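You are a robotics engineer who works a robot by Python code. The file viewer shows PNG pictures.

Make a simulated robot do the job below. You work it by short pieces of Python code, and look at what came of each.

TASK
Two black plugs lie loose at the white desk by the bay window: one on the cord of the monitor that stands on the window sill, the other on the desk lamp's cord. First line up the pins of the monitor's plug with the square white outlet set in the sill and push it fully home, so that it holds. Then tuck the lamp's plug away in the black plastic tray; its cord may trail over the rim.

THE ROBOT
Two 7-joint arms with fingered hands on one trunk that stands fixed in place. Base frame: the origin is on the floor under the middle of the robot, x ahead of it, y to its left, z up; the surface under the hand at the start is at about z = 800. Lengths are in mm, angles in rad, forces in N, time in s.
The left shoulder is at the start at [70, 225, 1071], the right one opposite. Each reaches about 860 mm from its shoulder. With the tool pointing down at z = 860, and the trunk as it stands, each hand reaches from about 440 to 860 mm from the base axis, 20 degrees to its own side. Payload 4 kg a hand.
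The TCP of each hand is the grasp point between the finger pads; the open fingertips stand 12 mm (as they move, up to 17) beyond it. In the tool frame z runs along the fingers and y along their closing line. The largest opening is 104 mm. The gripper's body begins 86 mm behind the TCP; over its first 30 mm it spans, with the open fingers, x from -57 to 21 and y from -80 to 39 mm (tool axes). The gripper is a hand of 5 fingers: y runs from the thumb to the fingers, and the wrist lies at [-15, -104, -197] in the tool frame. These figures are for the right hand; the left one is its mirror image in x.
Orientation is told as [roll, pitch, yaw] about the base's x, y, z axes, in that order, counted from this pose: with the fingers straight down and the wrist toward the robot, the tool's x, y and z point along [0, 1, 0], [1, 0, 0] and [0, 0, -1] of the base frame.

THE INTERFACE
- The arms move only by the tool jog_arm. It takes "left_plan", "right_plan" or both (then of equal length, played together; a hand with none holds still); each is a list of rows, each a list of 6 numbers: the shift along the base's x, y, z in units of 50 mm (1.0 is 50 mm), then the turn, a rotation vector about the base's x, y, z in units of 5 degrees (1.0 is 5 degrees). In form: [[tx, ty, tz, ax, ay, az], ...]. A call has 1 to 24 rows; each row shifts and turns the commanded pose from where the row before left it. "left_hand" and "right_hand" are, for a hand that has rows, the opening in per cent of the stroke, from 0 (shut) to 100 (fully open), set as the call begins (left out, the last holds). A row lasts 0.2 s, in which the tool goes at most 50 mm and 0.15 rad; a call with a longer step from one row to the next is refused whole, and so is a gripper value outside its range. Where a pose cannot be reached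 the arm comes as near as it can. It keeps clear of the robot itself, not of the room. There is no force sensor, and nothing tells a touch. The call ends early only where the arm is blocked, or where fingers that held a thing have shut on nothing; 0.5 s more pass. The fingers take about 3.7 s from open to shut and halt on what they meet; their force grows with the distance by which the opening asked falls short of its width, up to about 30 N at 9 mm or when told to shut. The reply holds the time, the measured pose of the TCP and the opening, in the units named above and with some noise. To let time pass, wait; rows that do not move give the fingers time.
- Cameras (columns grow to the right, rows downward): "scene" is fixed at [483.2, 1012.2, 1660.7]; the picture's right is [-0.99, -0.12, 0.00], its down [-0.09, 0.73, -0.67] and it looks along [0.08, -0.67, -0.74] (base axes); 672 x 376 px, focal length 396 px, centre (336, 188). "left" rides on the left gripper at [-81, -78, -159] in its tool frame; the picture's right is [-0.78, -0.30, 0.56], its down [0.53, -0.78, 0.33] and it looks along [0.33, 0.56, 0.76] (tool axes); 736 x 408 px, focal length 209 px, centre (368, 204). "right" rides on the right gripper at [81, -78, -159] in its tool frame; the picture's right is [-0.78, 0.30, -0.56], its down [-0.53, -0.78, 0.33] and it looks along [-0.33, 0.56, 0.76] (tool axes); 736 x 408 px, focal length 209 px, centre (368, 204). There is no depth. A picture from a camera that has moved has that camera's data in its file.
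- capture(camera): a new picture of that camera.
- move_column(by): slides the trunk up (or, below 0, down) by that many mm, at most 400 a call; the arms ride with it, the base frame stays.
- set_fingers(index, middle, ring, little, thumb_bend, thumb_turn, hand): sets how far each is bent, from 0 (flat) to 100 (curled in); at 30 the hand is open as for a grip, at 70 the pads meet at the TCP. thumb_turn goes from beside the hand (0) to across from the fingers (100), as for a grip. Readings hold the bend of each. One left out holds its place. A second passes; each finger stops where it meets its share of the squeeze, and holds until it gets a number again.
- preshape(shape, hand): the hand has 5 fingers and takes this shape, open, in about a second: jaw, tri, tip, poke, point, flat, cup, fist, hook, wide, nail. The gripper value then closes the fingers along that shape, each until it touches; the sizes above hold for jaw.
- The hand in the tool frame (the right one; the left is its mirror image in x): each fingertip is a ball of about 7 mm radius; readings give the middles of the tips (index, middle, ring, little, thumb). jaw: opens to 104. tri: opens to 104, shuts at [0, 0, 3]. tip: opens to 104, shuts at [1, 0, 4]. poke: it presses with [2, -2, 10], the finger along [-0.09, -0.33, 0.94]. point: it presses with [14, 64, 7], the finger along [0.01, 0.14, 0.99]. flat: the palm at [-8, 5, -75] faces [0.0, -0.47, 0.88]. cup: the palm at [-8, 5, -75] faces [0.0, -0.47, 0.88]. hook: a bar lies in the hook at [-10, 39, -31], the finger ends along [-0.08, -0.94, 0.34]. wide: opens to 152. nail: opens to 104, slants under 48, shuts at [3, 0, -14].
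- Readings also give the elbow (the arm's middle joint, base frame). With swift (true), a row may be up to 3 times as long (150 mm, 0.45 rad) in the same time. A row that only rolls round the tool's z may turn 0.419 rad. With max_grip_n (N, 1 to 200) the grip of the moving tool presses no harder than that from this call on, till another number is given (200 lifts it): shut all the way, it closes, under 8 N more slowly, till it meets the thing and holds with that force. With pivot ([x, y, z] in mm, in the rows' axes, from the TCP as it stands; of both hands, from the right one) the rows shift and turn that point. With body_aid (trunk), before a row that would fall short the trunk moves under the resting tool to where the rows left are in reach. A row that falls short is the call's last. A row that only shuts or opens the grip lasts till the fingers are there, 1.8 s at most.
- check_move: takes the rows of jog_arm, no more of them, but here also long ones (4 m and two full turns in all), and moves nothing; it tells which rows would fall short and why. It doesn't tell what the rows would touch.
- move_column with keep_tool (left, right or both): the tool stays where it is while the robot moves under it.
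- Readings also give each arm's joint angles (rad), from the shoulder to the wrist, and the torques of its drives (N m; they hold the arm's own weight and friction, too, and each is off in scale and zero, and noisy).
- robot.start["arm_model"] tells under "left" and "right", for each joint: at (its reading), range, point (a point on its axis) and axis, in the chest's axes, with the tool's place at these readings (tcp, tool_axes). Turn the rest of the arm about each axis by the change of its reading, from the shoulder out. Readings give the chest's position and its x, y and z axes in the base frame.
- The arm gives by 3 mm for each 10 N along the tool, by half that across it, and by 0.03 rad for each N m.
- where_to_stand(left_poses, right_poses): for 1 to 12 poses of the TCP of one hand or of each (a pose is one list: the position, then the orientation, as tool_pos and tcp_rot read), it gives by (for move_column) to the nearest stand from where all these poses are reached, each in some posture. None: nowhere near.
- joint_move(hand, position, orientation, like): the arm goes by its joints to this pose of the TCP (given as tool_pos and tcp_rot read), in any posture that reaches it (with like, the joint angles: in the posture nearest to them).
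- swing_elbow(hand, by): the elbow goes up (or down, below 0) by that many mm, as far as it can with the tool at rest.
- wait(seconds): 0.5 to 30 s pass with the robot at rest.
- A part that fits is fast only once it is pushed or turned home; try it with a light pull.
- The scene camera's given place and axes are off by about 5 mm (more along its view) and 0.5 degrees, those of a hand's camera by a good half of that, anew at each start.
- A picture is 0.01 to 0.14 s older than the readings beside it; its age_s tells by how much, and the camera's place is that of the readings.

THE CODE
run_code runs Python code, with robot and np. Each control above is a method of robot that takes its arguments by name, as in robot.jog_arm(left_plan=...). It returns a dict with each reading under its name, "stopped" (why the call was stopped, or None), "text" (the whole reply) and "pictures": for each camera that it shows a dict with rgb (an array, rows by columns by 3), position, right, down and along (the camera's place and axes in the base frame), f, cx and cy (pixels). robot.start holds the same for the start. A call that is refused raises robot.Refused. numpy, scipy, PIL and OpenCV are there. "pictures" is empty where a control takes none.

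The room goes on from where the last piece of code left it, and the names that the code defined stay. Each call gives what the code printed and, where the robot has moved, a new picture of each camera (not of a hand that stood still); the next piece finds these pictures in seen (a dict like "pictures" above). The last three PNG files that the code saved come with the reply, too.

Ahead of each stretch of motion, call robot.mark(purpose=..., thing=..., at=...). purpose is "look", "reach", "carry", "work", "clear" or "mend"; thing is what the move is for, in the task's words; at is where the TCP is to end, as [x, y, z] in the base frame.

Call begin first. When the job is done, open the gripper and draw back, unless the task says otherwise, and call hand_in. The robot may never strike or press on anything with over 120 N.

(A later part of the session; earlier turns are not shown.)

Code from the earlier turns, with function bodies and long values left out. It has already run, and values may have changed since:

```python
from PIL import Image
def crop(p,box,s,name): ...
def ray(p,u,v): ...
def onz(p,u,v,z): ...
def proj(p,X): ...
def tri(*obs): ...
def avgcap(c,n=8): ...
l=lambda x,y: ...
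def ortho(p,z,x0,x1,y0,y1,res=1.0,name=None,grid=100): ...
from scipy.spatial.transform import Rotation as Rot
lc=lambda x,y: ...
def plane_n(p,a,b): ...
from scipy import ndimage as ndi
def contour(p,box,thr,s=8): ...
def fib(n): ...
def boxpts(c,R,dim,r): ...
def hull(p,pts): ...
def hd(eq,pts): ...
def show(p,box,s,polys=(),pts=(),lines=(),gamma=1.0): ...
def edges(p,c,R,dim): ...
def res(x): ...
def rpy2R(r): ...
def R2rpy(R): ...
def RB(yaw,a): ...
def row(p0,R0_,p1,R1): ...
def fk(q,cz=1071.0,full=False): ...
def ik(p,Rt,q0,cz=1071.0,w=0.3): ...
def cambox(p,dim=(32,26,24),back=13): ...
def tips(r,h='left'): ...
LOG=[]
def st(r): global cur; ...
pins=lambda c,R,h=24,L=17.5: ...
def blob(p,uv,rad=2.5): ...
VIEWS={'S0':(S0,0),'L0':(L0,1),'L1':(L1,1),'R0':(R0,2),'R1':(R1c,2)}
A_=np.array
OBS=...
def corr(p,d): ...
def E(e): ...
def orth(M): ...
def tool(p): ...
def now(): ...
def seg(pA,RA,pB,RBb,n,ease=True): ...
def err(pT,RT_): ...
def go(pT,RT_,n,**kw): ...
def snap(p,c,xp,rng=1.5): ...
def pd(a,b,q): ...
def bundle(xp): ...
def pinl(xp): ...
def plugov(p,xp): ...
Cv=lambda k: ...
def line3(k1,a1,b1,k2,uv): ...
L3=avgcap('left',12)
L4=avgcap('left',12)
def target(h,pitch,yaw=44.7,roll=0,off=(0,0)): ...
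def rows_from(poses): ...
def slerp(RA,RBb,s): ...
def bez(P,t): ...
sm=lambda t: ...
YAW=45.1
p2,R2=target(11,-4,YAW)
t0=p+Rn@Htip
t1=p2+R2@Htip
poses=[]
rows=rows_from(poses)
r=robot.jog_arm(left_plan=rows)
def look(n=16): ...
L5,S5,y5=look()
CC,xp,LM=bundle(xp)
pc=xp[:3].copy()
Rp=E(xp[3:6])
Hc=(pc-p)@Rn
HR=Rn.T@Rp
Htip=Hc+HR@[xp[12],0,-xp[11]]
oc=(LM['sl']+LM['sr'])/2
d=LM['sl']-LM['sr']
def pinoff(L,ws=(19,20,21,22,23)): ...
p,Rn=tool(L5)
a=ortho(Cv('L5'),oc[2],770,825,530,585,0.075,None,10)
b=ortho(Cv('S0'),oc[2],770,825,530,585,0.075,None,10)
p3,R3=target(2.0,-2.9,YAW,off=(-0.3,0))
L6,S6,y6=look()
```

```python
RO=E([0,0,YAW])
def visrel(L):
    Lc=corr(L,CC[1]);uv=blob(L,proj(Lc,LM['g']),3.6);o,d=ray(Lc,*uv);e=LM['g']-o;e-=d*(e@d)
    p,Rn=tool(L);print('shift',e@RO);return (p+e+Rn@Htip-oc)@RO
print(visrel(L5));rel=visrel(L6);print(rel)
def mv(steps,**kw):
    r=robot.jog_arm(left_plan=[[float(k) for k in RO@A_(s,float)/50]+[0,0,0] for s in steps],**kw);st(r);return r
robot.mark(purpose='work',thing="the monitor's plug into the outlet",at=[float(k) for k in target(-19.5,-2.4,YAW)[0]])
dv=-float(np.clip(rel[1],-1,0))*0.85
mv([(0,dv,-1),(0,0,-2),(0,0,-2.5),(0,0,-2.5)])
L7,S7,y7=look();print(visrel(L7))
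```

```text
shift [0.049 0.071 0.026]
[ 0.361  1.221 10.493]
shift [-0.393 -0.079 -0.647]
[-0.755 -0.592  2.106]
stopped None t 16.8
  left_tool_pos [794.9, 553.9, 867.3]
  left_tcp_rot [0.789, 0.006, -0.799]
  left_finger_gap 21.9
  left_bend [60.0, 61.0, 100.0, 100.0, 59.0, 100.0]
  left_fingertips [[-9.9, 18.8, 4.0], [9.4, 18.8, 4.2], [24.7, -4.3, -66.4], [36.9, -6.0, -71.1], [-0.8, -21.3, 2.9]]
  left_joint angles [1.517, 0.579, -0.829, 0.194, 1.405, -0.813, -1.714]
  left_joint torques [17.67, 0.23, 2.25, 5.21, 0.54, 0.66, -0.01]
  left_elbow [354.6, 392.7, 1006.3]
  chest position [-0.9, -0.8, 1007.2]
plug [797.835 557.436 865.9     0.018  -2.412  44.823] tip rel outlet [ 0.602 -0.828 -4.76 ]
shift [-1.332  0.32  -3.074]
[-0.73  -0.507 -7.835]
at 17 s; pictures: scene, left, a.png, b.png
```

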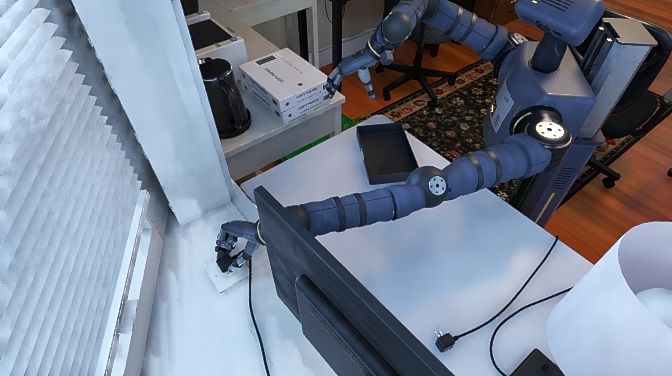

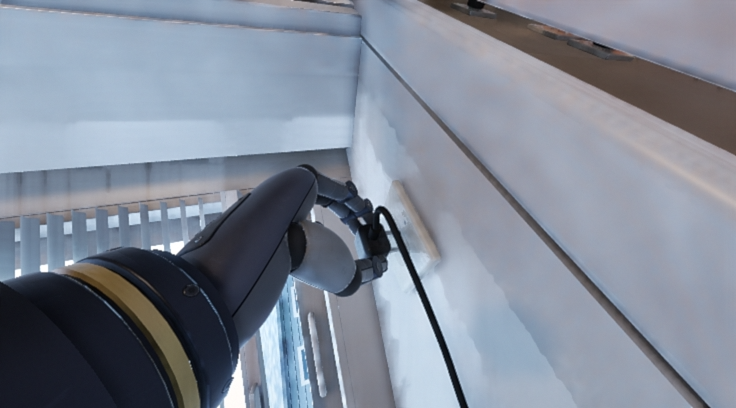

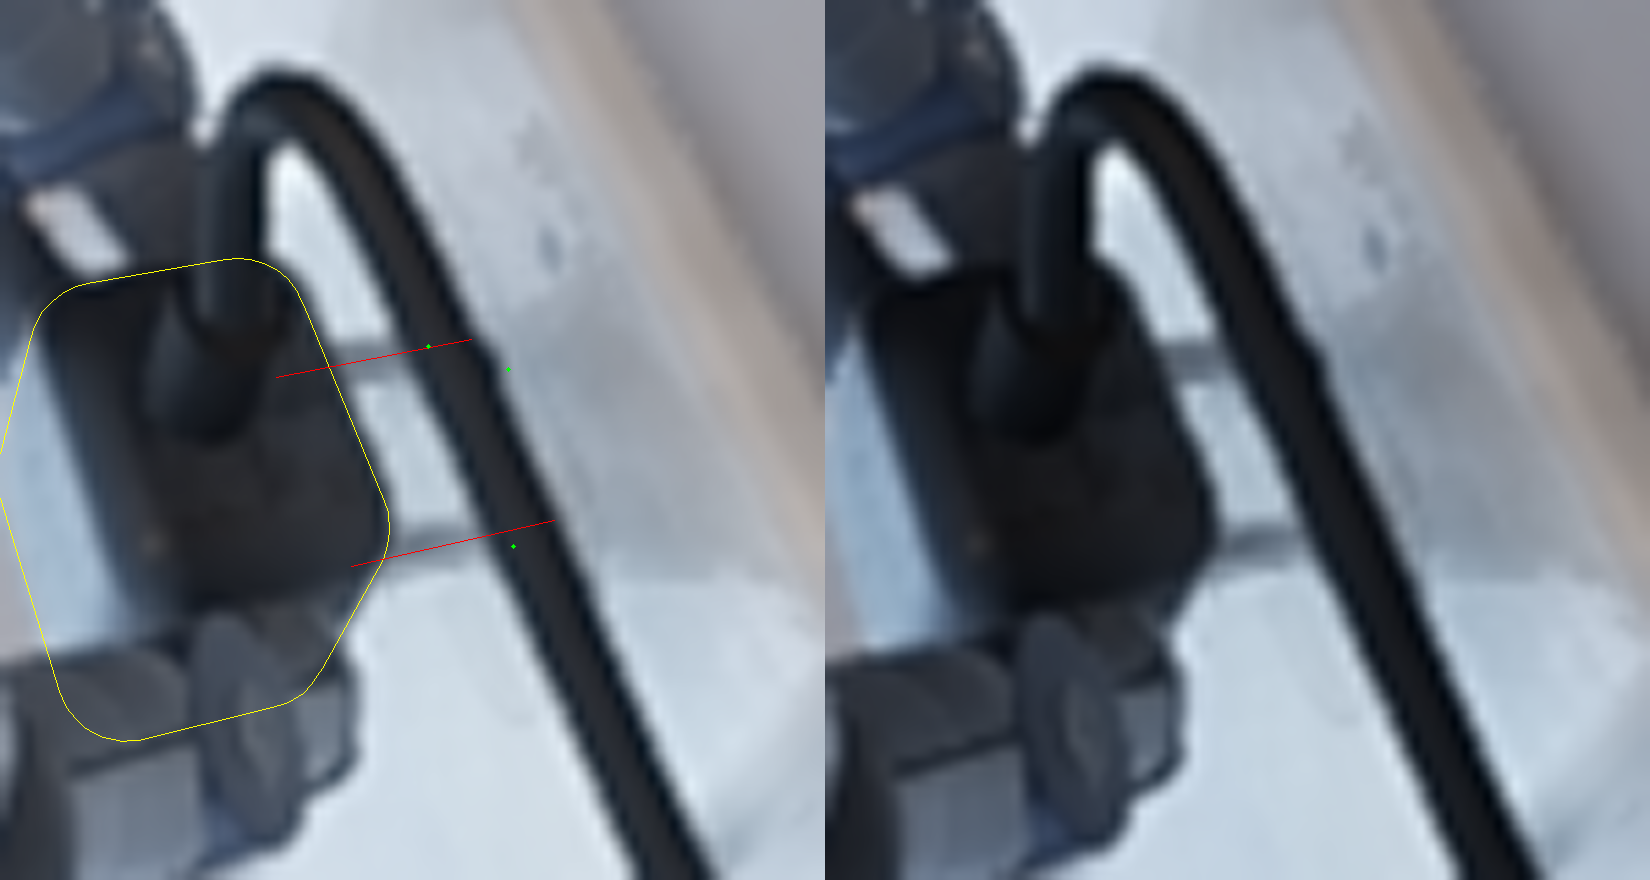

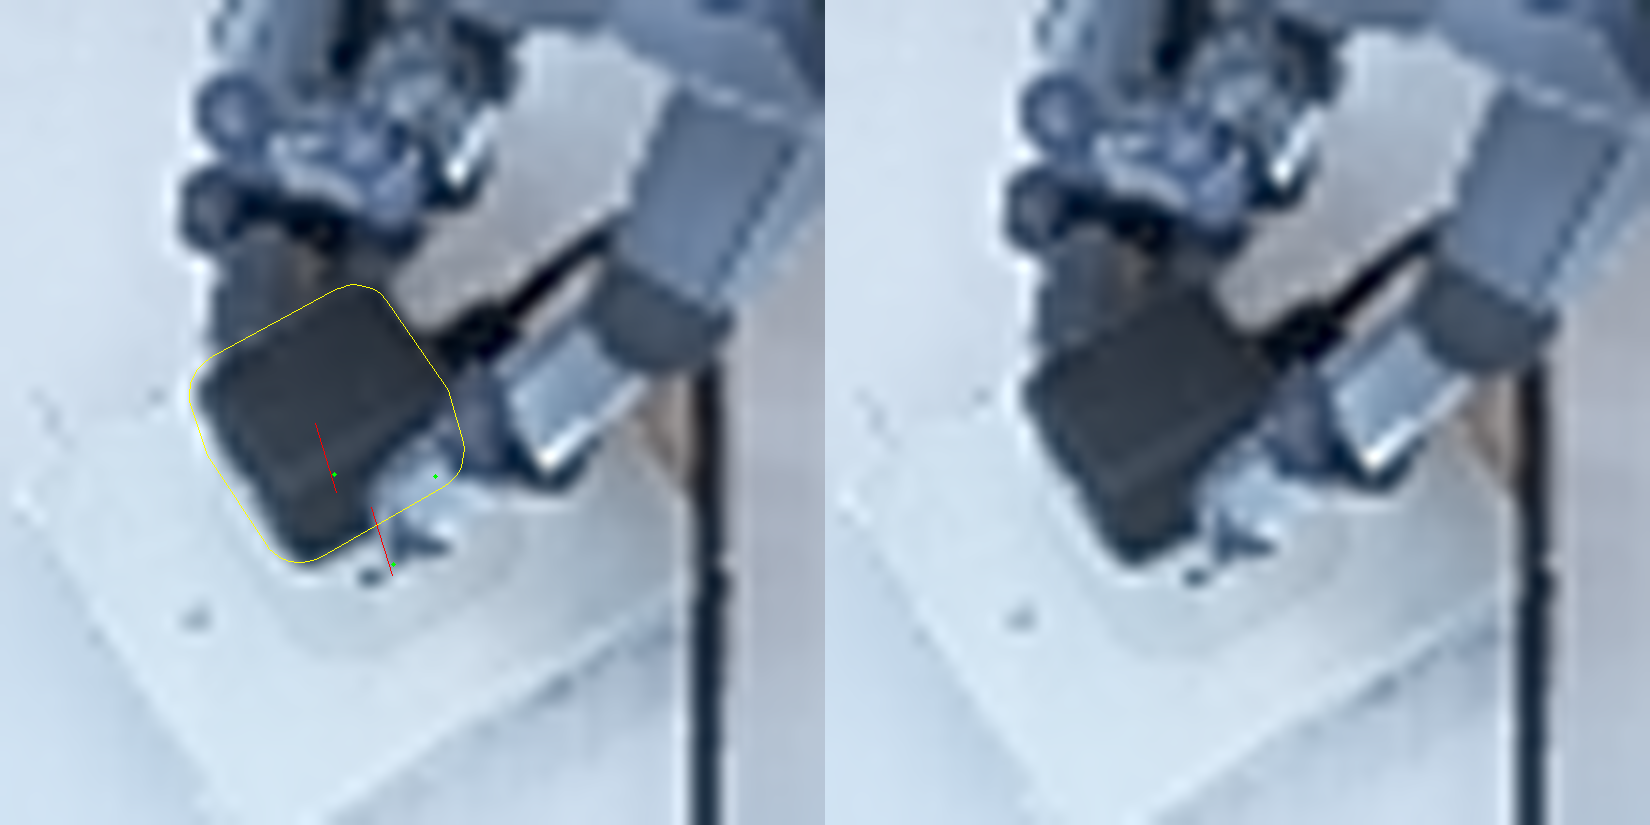

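```python
TQ0=np.mean([k['left_joint torques'] for k in LOG[-2:]],0)
def force(r):
    p,Ro,pts,ax=fk(A_(r['left_joint angles']),1006.7,True);J=np.cross(ax,(p-pts)/1000)
    F=np.linalg.lstsq(J,A_(r['left_joint torques'])-TQ0,rcond=0.1)[0];print('fk',p,'push force est',F@RO)
force(cur)
r=mv([(0.1,0,-3),(0.1,0,-3.5),(0.1,0,-3),(0.1,0,-3),(0,0,-2),(0,0,-2)]);force(r)
L8,S8,y8=look()
```

```text
fk [795.087 553.226 867.833] push force est [ 0.243 -0.243 -0.721]
stopped None t 18.6
  left_tool_pos [794.5, 552.0, 858.8]
  left_tcp_rot [0.8, 0.002, -0.795]
  left_finger_gap 22.2
  left_bend [61.0, 61.0, 100.0, 100.0, 59.0, 100.0]
  left_fingertips [[-9.2, 19.4, 4.2], [9.4, 18.8, 4.2], [24.7, -4.3, -66.4], [36.9, -6.0, -71.1], [-0.1, -21.5, 2.9]]
  left_joint angles [1.499, 0.574, -0.827, 0.18, 1.431, -0.787, -1.74]
  left_joint torques [10.58, 0.05, 0.65, 1.65, -0.05, -0.67, 0.12]
  left_elbow [356.4, 393.4, 1000.3]
  chest position [-2.5, -1.4, 1006.8]
fk [796.259 553.958 856.133] push force est [  0.193   0.134 -10.741]
plug [797.442 557.77  857.281  -0.272  -2.866  45.004] tip rel outlet [  0.812  -0.472 -13.371]
at 19 s; pictures: scene, left, a.png, b.png
```

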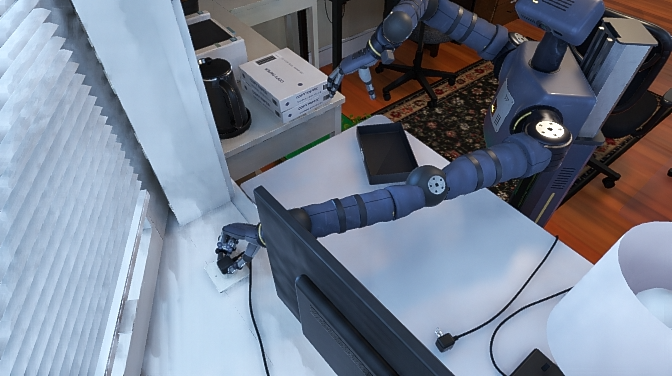

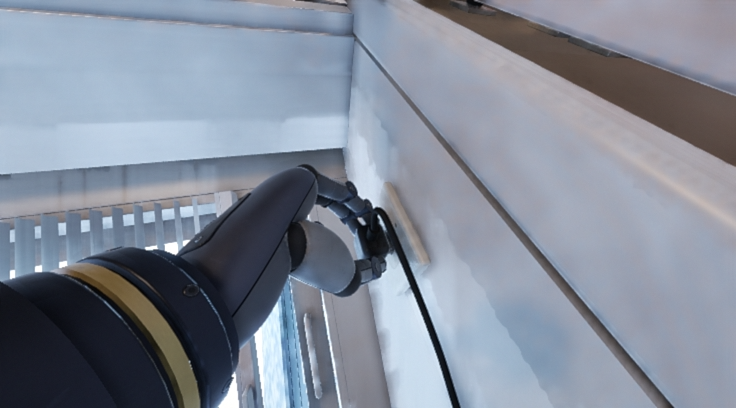

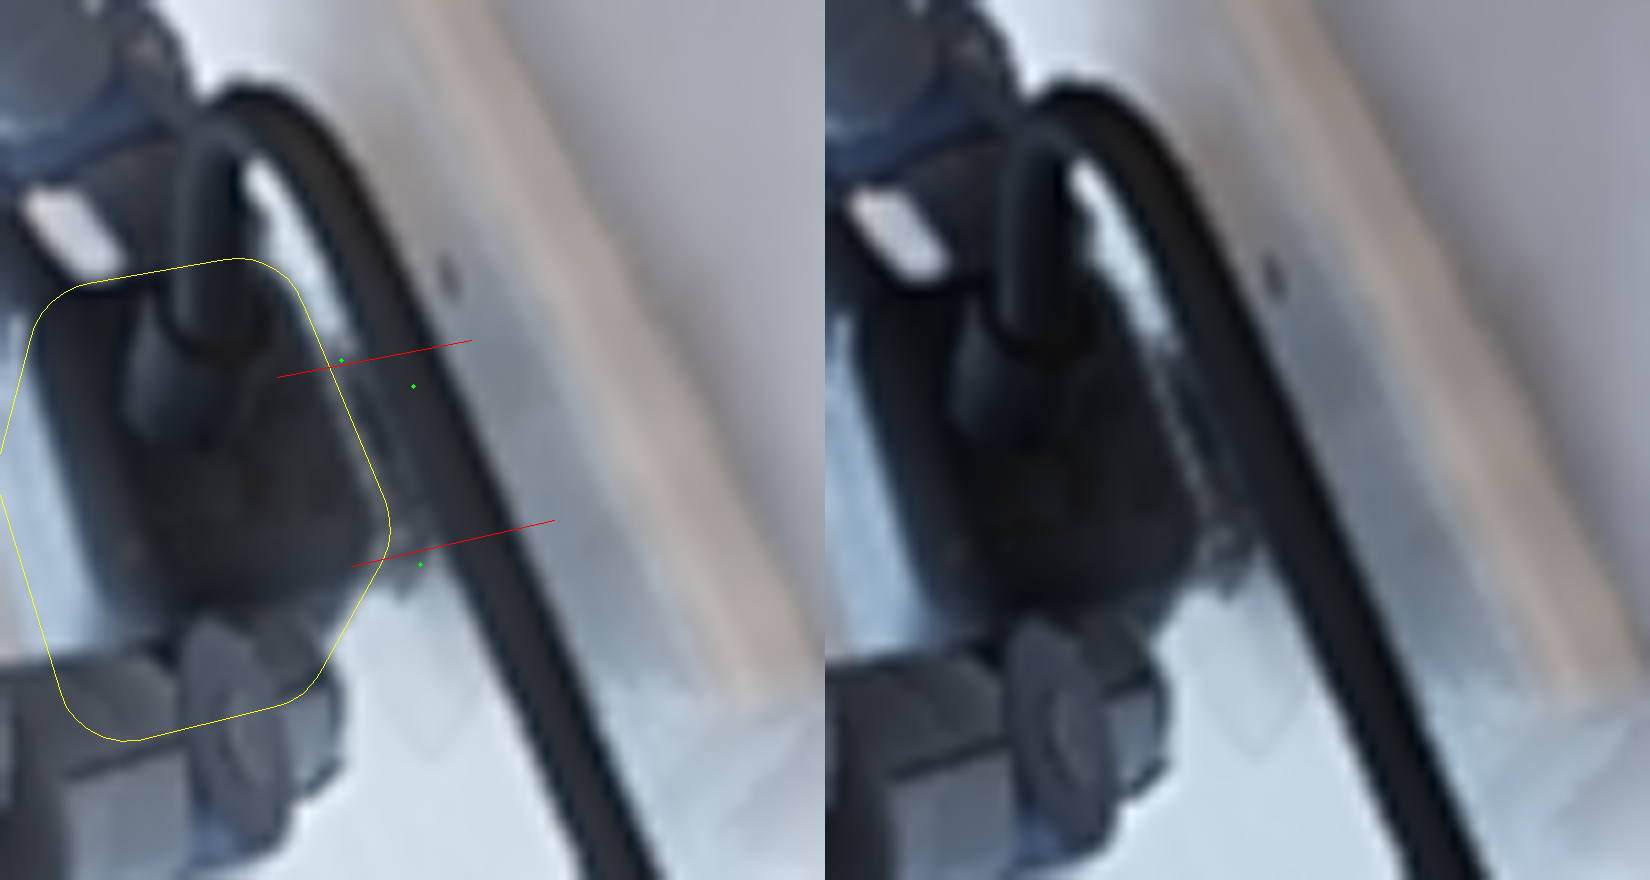

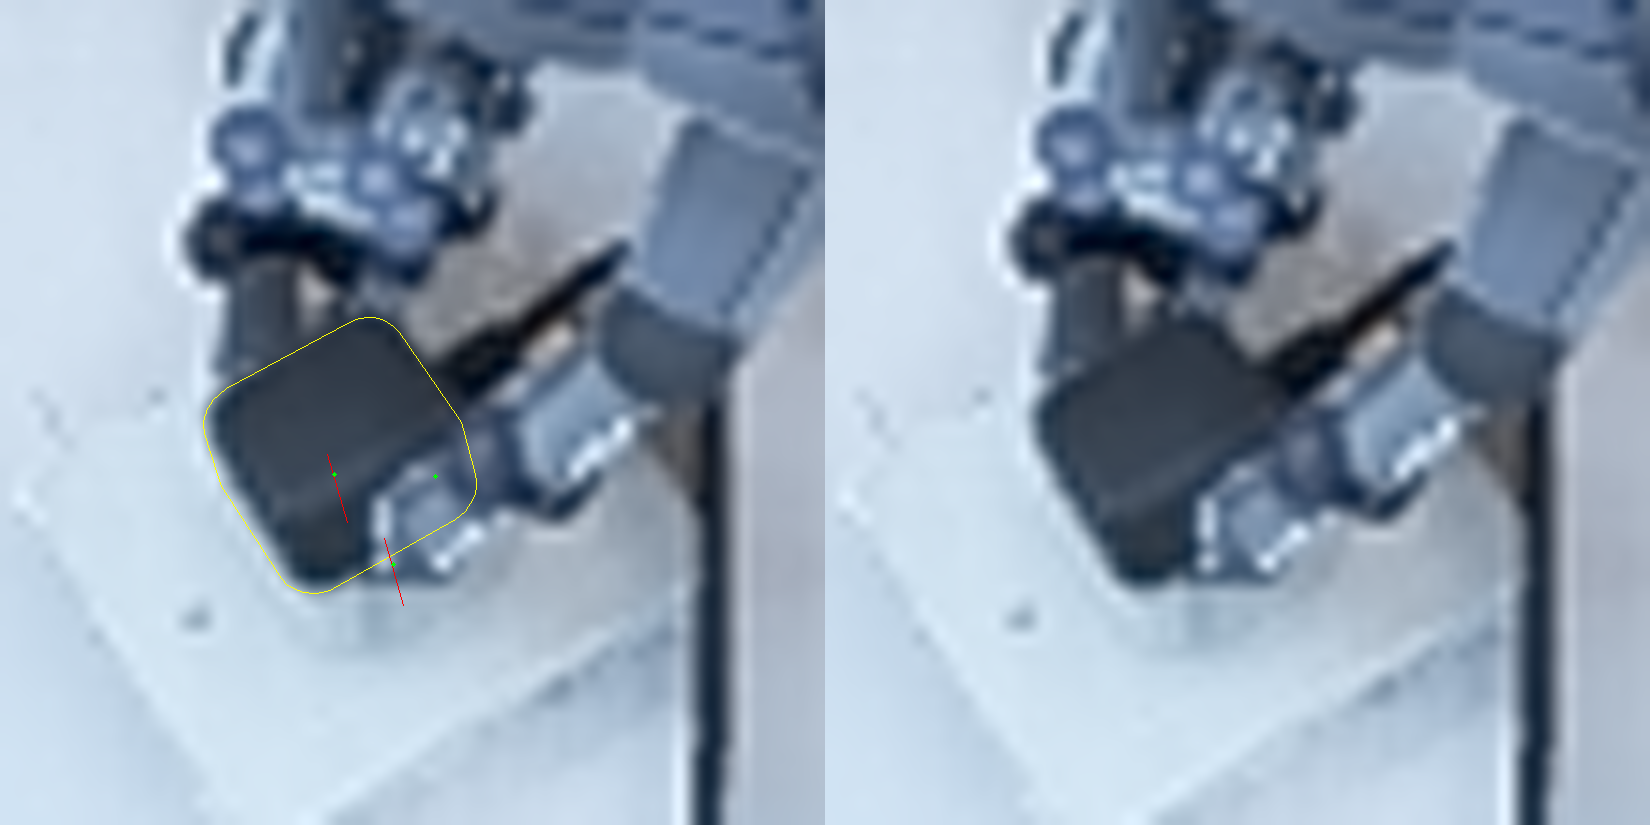

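```python
r=mv([(0,0,-3)]*4);force(r)
L9,S9,y9=look()
print(tips(cur))
```

```text
stopped None t 19.7
  left_tool_pos [795.7, 552.6, 855.8]
  left_tcp_rot [0.81, -0.009, -0.79]
  left_finger_gap 22.5
  left_bend [61.0, 61.0, 100.0, 100.0, 59.0, 100.0]
  left_fingertips [[-9.2, 19.4, 4.2], [9.4, 18.8, 4.2], [24.7, -4.3, -66.4], [36.9, -6.0, -71.1], [3.8, -21.3, 3.1]]
  left_joint angles [1.484, 0.576, -0.82, 0.188, 1.436, -0.766, -1.74]
  left_joint torques [3.05, -0.49, 0.03, -0.7, -0.39, -1.72, 0.17]
  left_elbow [355.7, 392.0, 993.7]
  chest position [-3.1, -1.7, 1006.4]
fk [797.904 554.744 851.659] push force est [  3.005  -1.554 -21.329]
plug [796.753 558.008 853.564  -0.703  -3.484  45.255] tip rel outlet [  0.838  -0.048 -17.071]
[[807.069 536.435 846.416]
 [815.672 545.974 859.881]
 [770.205 534.199 919.431]
 [772.489 539.008 931.492]
 [784.161 571.158 856.223]]
at 20 s; pictures: scene, left, a.png, b.png
```

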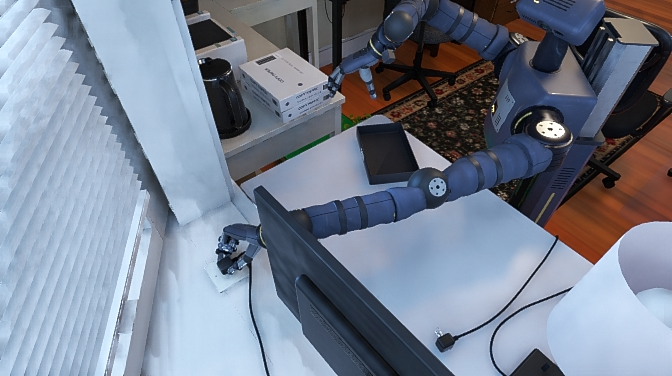

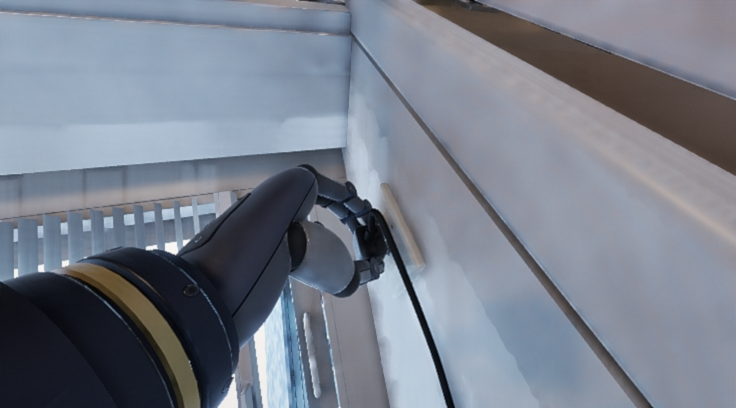

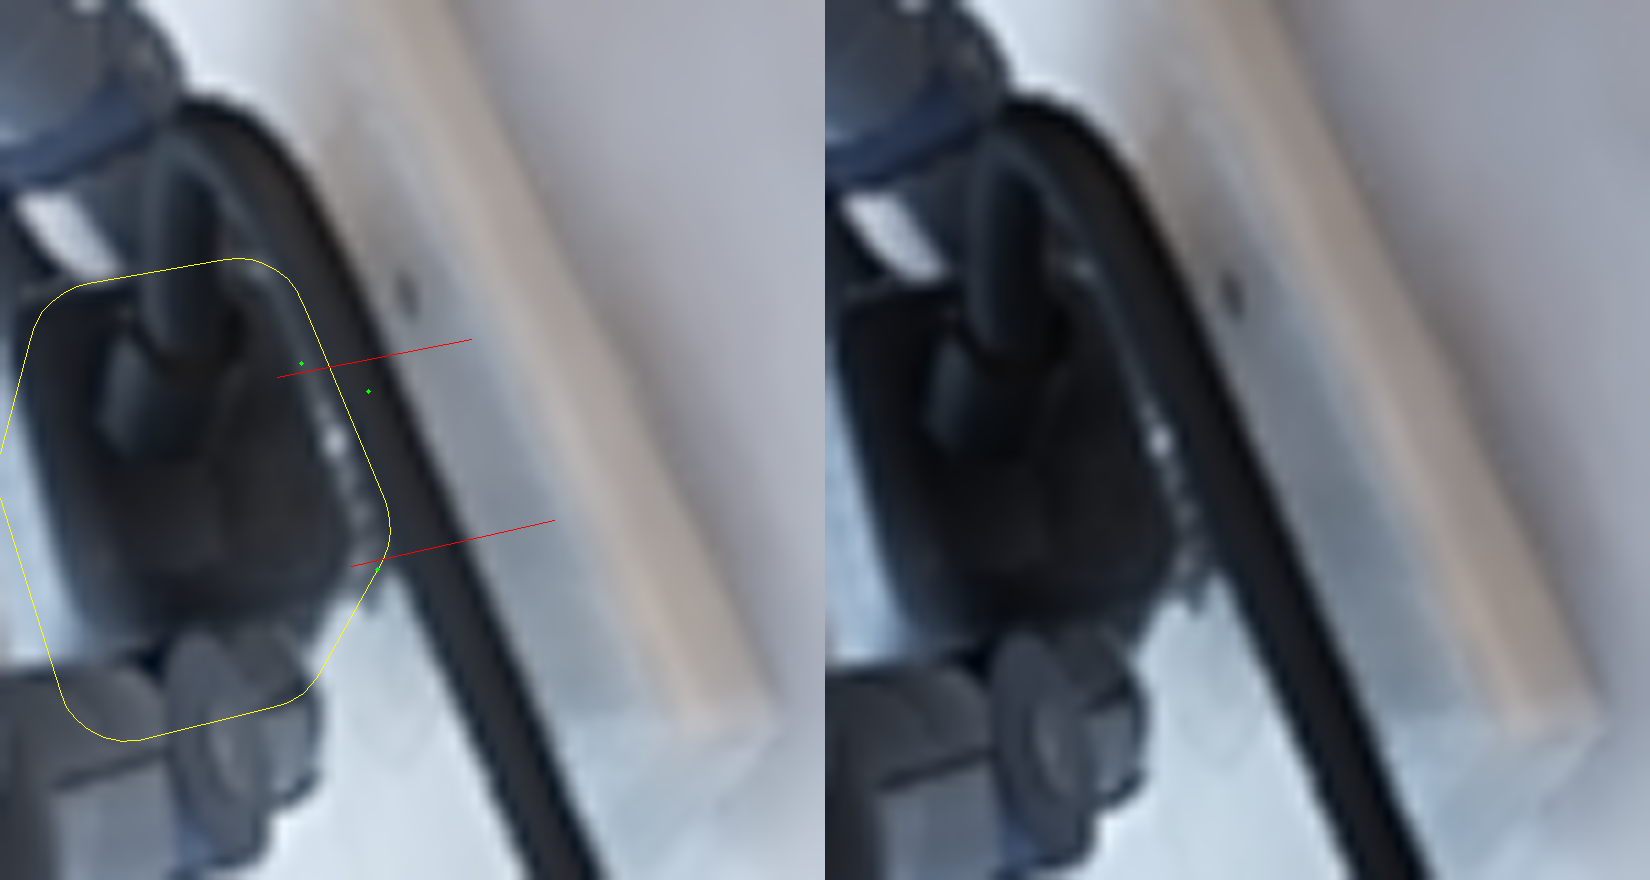

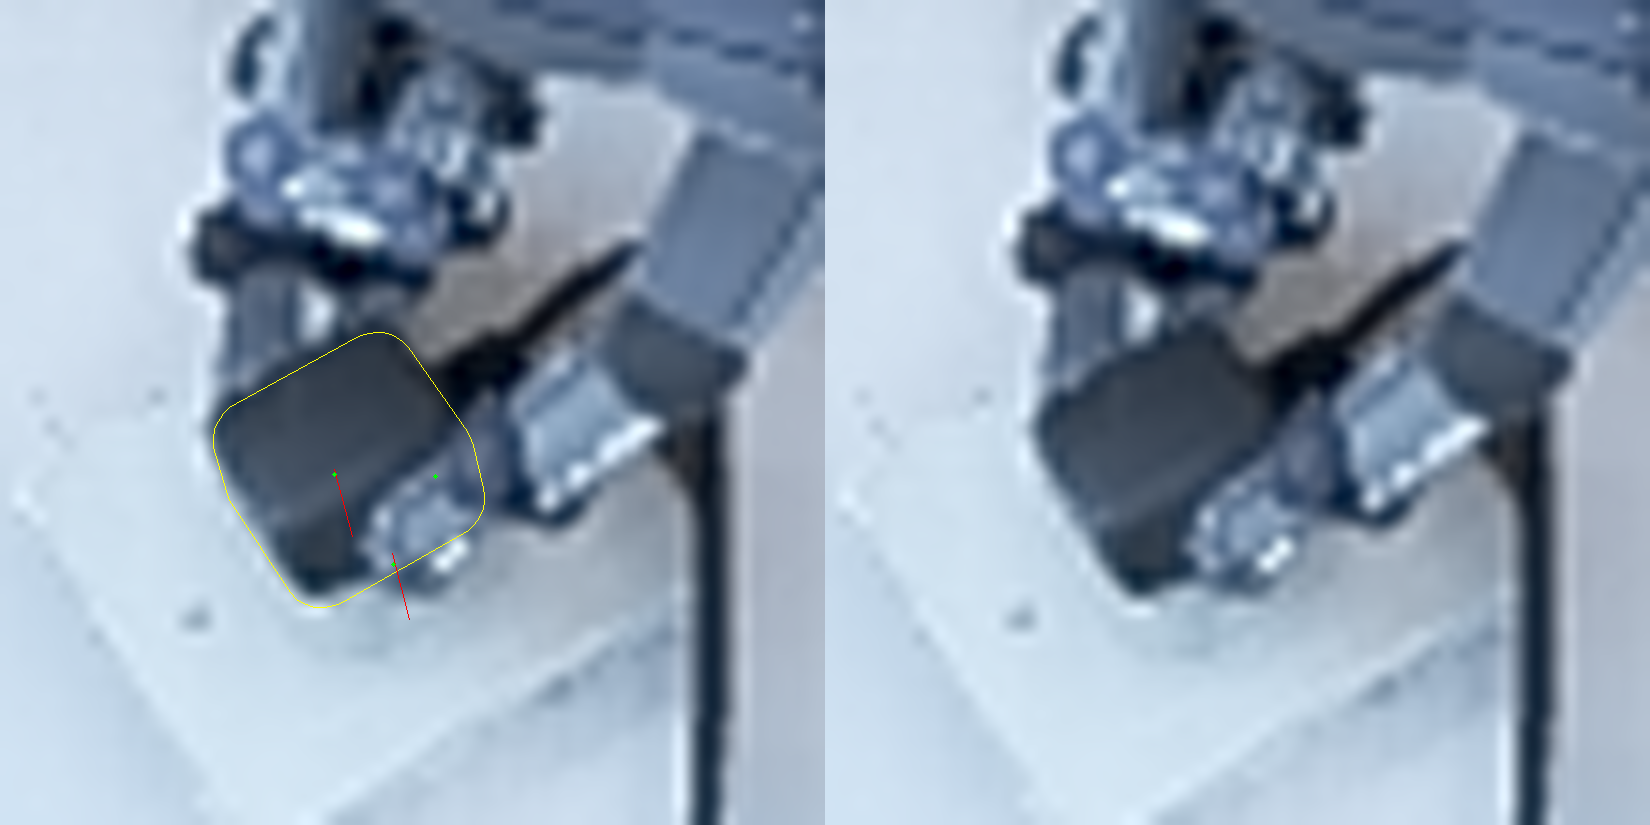

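```python
Rq=RB(YAW,53);top=oc+RO@[-0.5,0,30]
pq=top+[0,0,7+5]-Rq@[-8.5,6,4]
print(np.linalg.norm(pq+Rq@[15,-104,-197]-[70,225,1006.7]))
robot.mark(purpose='reach',thing="the top of the monitor's plug",at=[float(k) for k in pq])
r=mv([(0,0,7),(0,0,7),(0,0,4)]);force(r)
r=robot.jog_arm(left_plan=[[0]*6],left_hand=37);st(r);force(r)
L10,S10,y10=look(8)
```

```text
626.3995965226303
stopped None t 20.8
  left_tool_pos [794.7, 553.7, 856.2]
  left_tcp_rot [0.794, 0.004, -0.798]
  left_finger_gap 21.9
  left_bend [61.0, 61.0, 100.0, 100.0, 59.0, 100.0]
  left_fingertips [[-9.2, 19.4, 4.2], [9.1, 20.5, 4.3], [24.7, -4.3, -66.4], [36.9, -6.0, -71.1], [0.8, -20.3, 2.1]]
  left_joint angles [1.503, 0.574, -0.834, 0.183, 1.424, -0.796, -1.726]
  left_joint torques [17.68, 2.03, 2.24, 3.78, 0.31, 0.76, -0.11]
  left_elbow [356.6, 390.6, 1003.4]
  chest position [-0.5, -0.4, 1005.2]
fk [795.427 553.023 857.24 ] push force est [ 0.123  2.434 -0.543]
stopped None t 22.3
  left_tool_pos [795.6, 554.0, 854.4]
  left_tcp_rot [0.793, 0.005, -0.798]
  left_finger_gap 39.4
  left_bend [55.0, 55.0, 96.0, 97.0, 54.0, 100.0]
  left_fingertips [[-8.8, 26.9, 3.7], [9.0, 25.8, 2.7], [25.2, -6.9, -57.6], [36.4, -6.7, -62.9], [-0.6, -27.4, 3.5]]
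  left_joint angles [1.503, 0.574, -0.829, 0.176, 1.429, -0.796, -1.74]
  left_joint torques [18.44, 1.0, 2.24, 5.09, 0.56, 0.73, -0.07]
  left_elbow [356.6, 391.4, 1000.5]
  chest position [-0.1, 0.1, 1005.3]
fk [794.823 554.328 856.271] push force est [-0.607  1.11   0.605]
plug [796.81  560.041 852.546   0.095  -2.462  44.825] tip rel outlet [  1.751   1.779 -18.114]
at 22 s; pictures: scene, right, left, a.png, b.png
```

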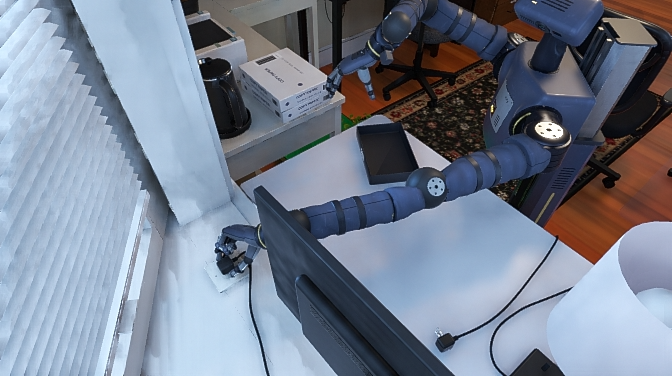

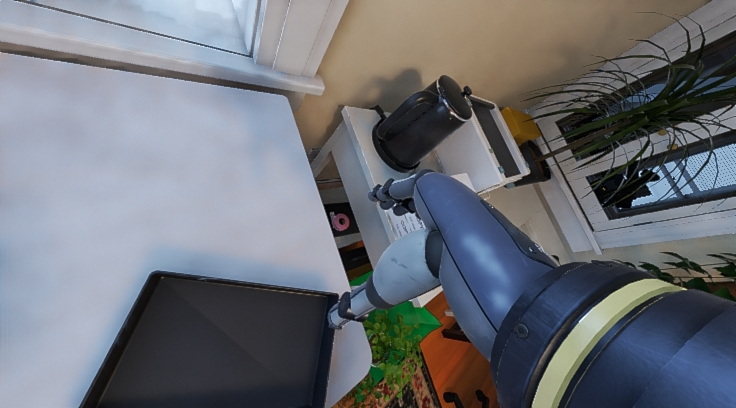

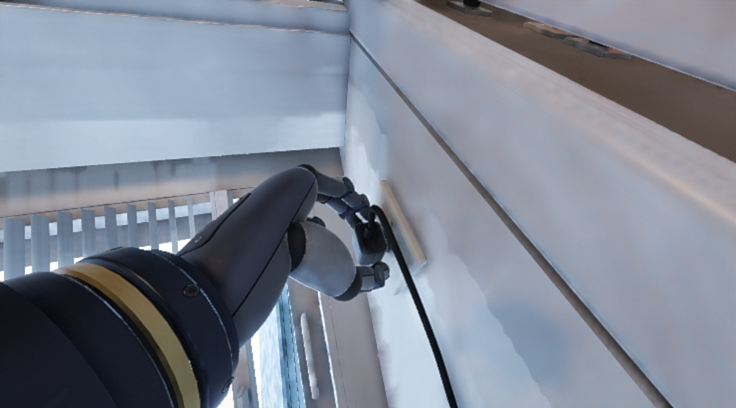

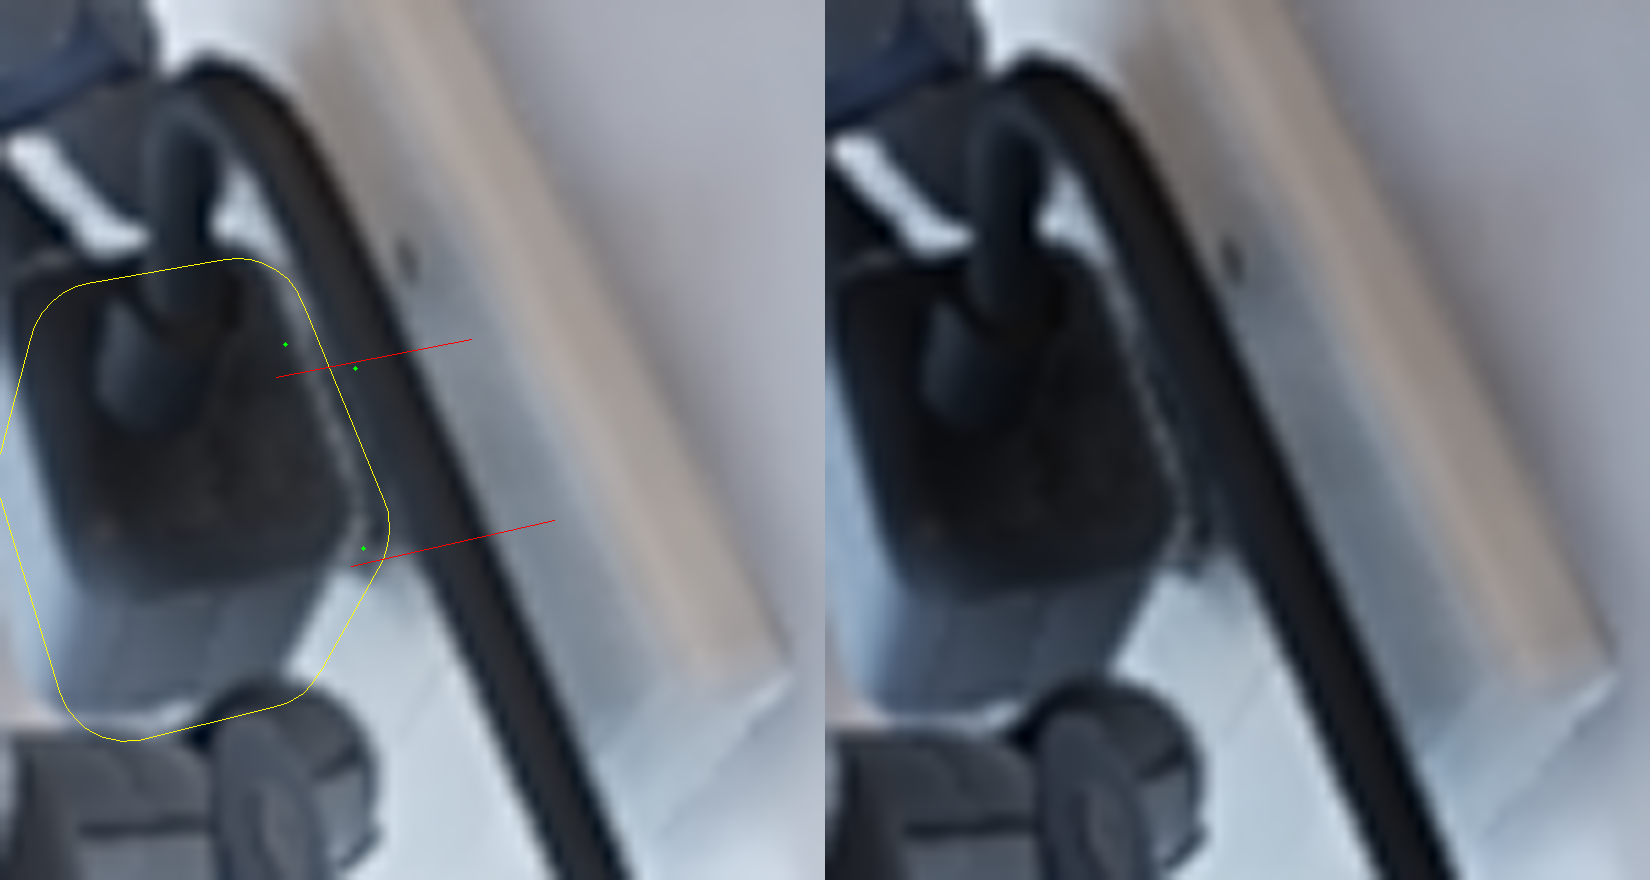

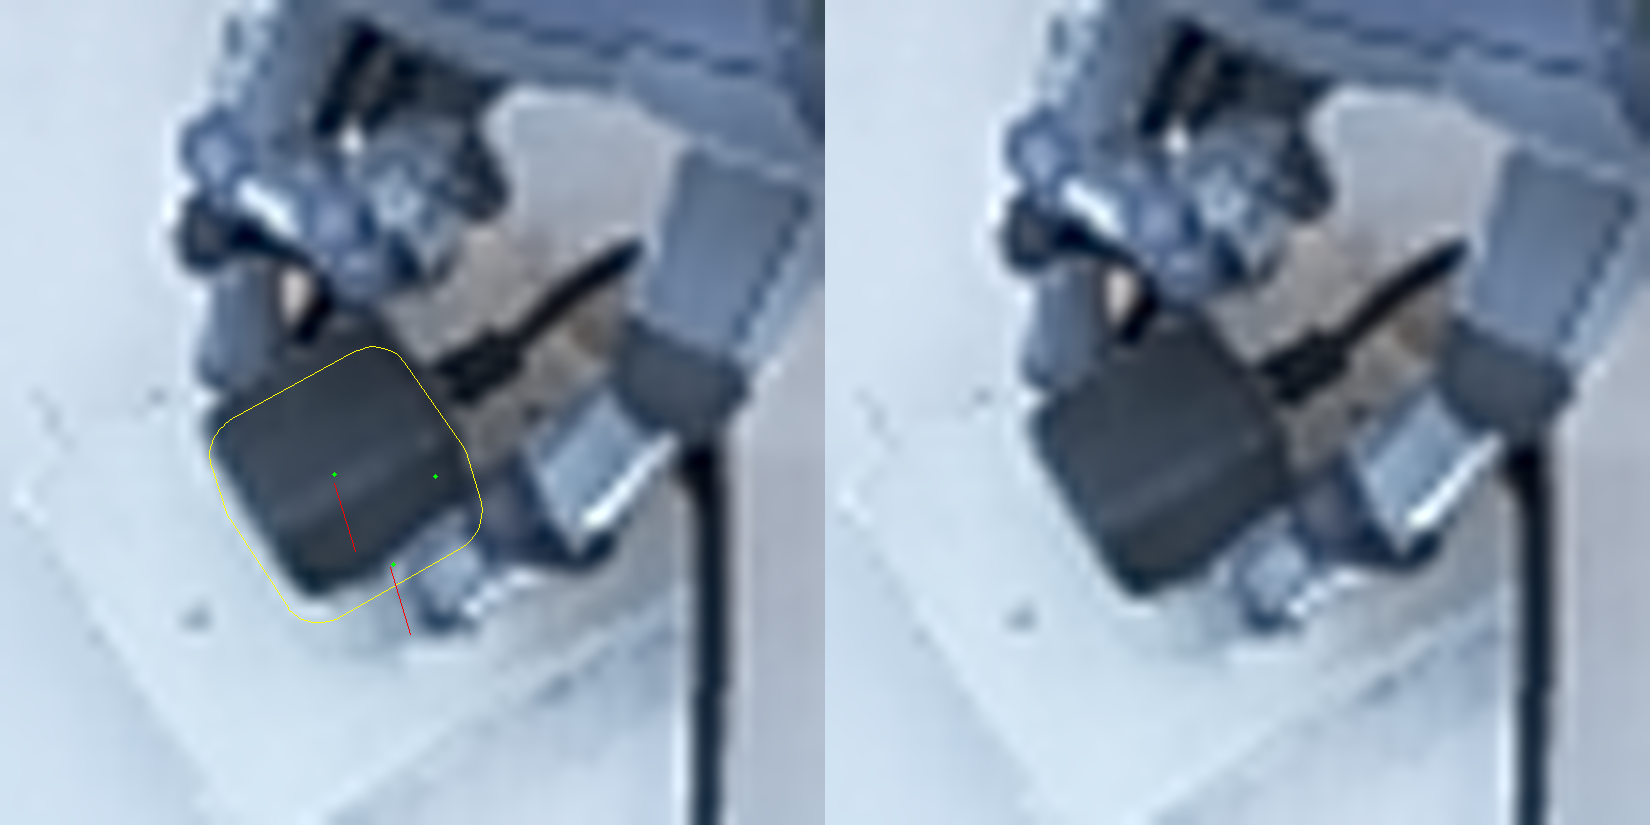

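```python
p,Rn=now();p=(p+A_(cur['left_tool_pos'])+fk(A_(cur['left_joint angles']),1005.3)[0])/3
poses=[(bez([p,p+[0,0,32],pq],s),slerp(Rn,Rq,s)) for s in [0.5*t+0.5*sm(t) for t in np.linspace(0,1,6)]]
r=robot.jog_arm(left_plan=rows_from(poses));print(r['stopped'],r['left_tool_pos'])
La=avgcap('left',12);Sa=avgcap('scene',12)
assert r['left_tool_pos'][2]>pq[2]-3
r=robot.jog_arm(left_plan=[[0]*6],left_hand=0);st(r);err(pq,Rq);force(r)
def ylook(y,L=None,S=None,n=12):
    if L is None: L=avgcap('left',n);S=avgcap('scene',n)
    Lc=corr(L,CC[1]);Sc=corr(S,CC[0]);H=A_([LM[k] for k in ('g','sl','sr')]);T=tips(cur)[[0,1,4]]
    u,v=proj(Lc,y[:3]).astype(int);b=(u-37,v-45,u+38,v+35);Image.fromarray(np.hstack([show(Lc,b,11,pts=proj(Lc,np.r_[H,T]),gamma=.7,**plugov(Lc,y)),show(Lc,b,11,gamma=.7)])).save('a.png')
    b=(203,235,258,290);Image.fromarray(np.hstack([show(Sc,b,15,pts=proj(Sc,T),gamma=.7,**plugov(Sc,y)),show(Sc,b,15,gamma=.7)])).save('b.png')
    return L,S
yy=xp.copy();yy[:3]=oc+RO@[-.5,0,17.7];yy[3:6]=[0,0,YAW]
L11,S11=ylook(yy);print((tips(cur)-oc)@RO)
```

```text
None [793.6, 563.1, 891.7]
stopped None t 25.7
  left_tool_pos [793.7, 563.1, 891.4]
  left_tcp_rot [0.921, 0.002, -0.786]
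  left_finger_gap 0.0
  left_bend [71.0, 71.0, 95.0, 96.0, 70.0, 100.0]
  left_fingertips [[-9.4, 2.0, 4.1], [8.9, 2.2, 4.2], [25.1, -6.9, -55.0], [36.0, -8.5, -62.7], [0.1, -5.1, 2.7]]
  left_joint angles [1.401, 0.733, -0.876, 0.562, 1.326, -0.728, -1.504]
  left_joint torques [17.58, 1.94, 4.26, 4.18, 0.32, 0.95, -0.03]
  left_elbow [324.8, 432.9, 976.8]
  chest position [-0.1, 0.1, 1005.4]
at [792.059 563.662 891.221] err [-2.192  0.142  1.137] [-0.15   0.114 -0.074]
fk [793.459 562.987 891.409] push force est [ 2.796  1.216 -0.216]
[[ -1.693   4.12   42.543]
 [  9.458   3.864  57.053]
 [-27.855  12.955 105.787]
 [-27.387  14.527 119.127]
 [  2.957  11.192  50.968]]
at 26 s; pictures: scene, left, a.png, b.png
```

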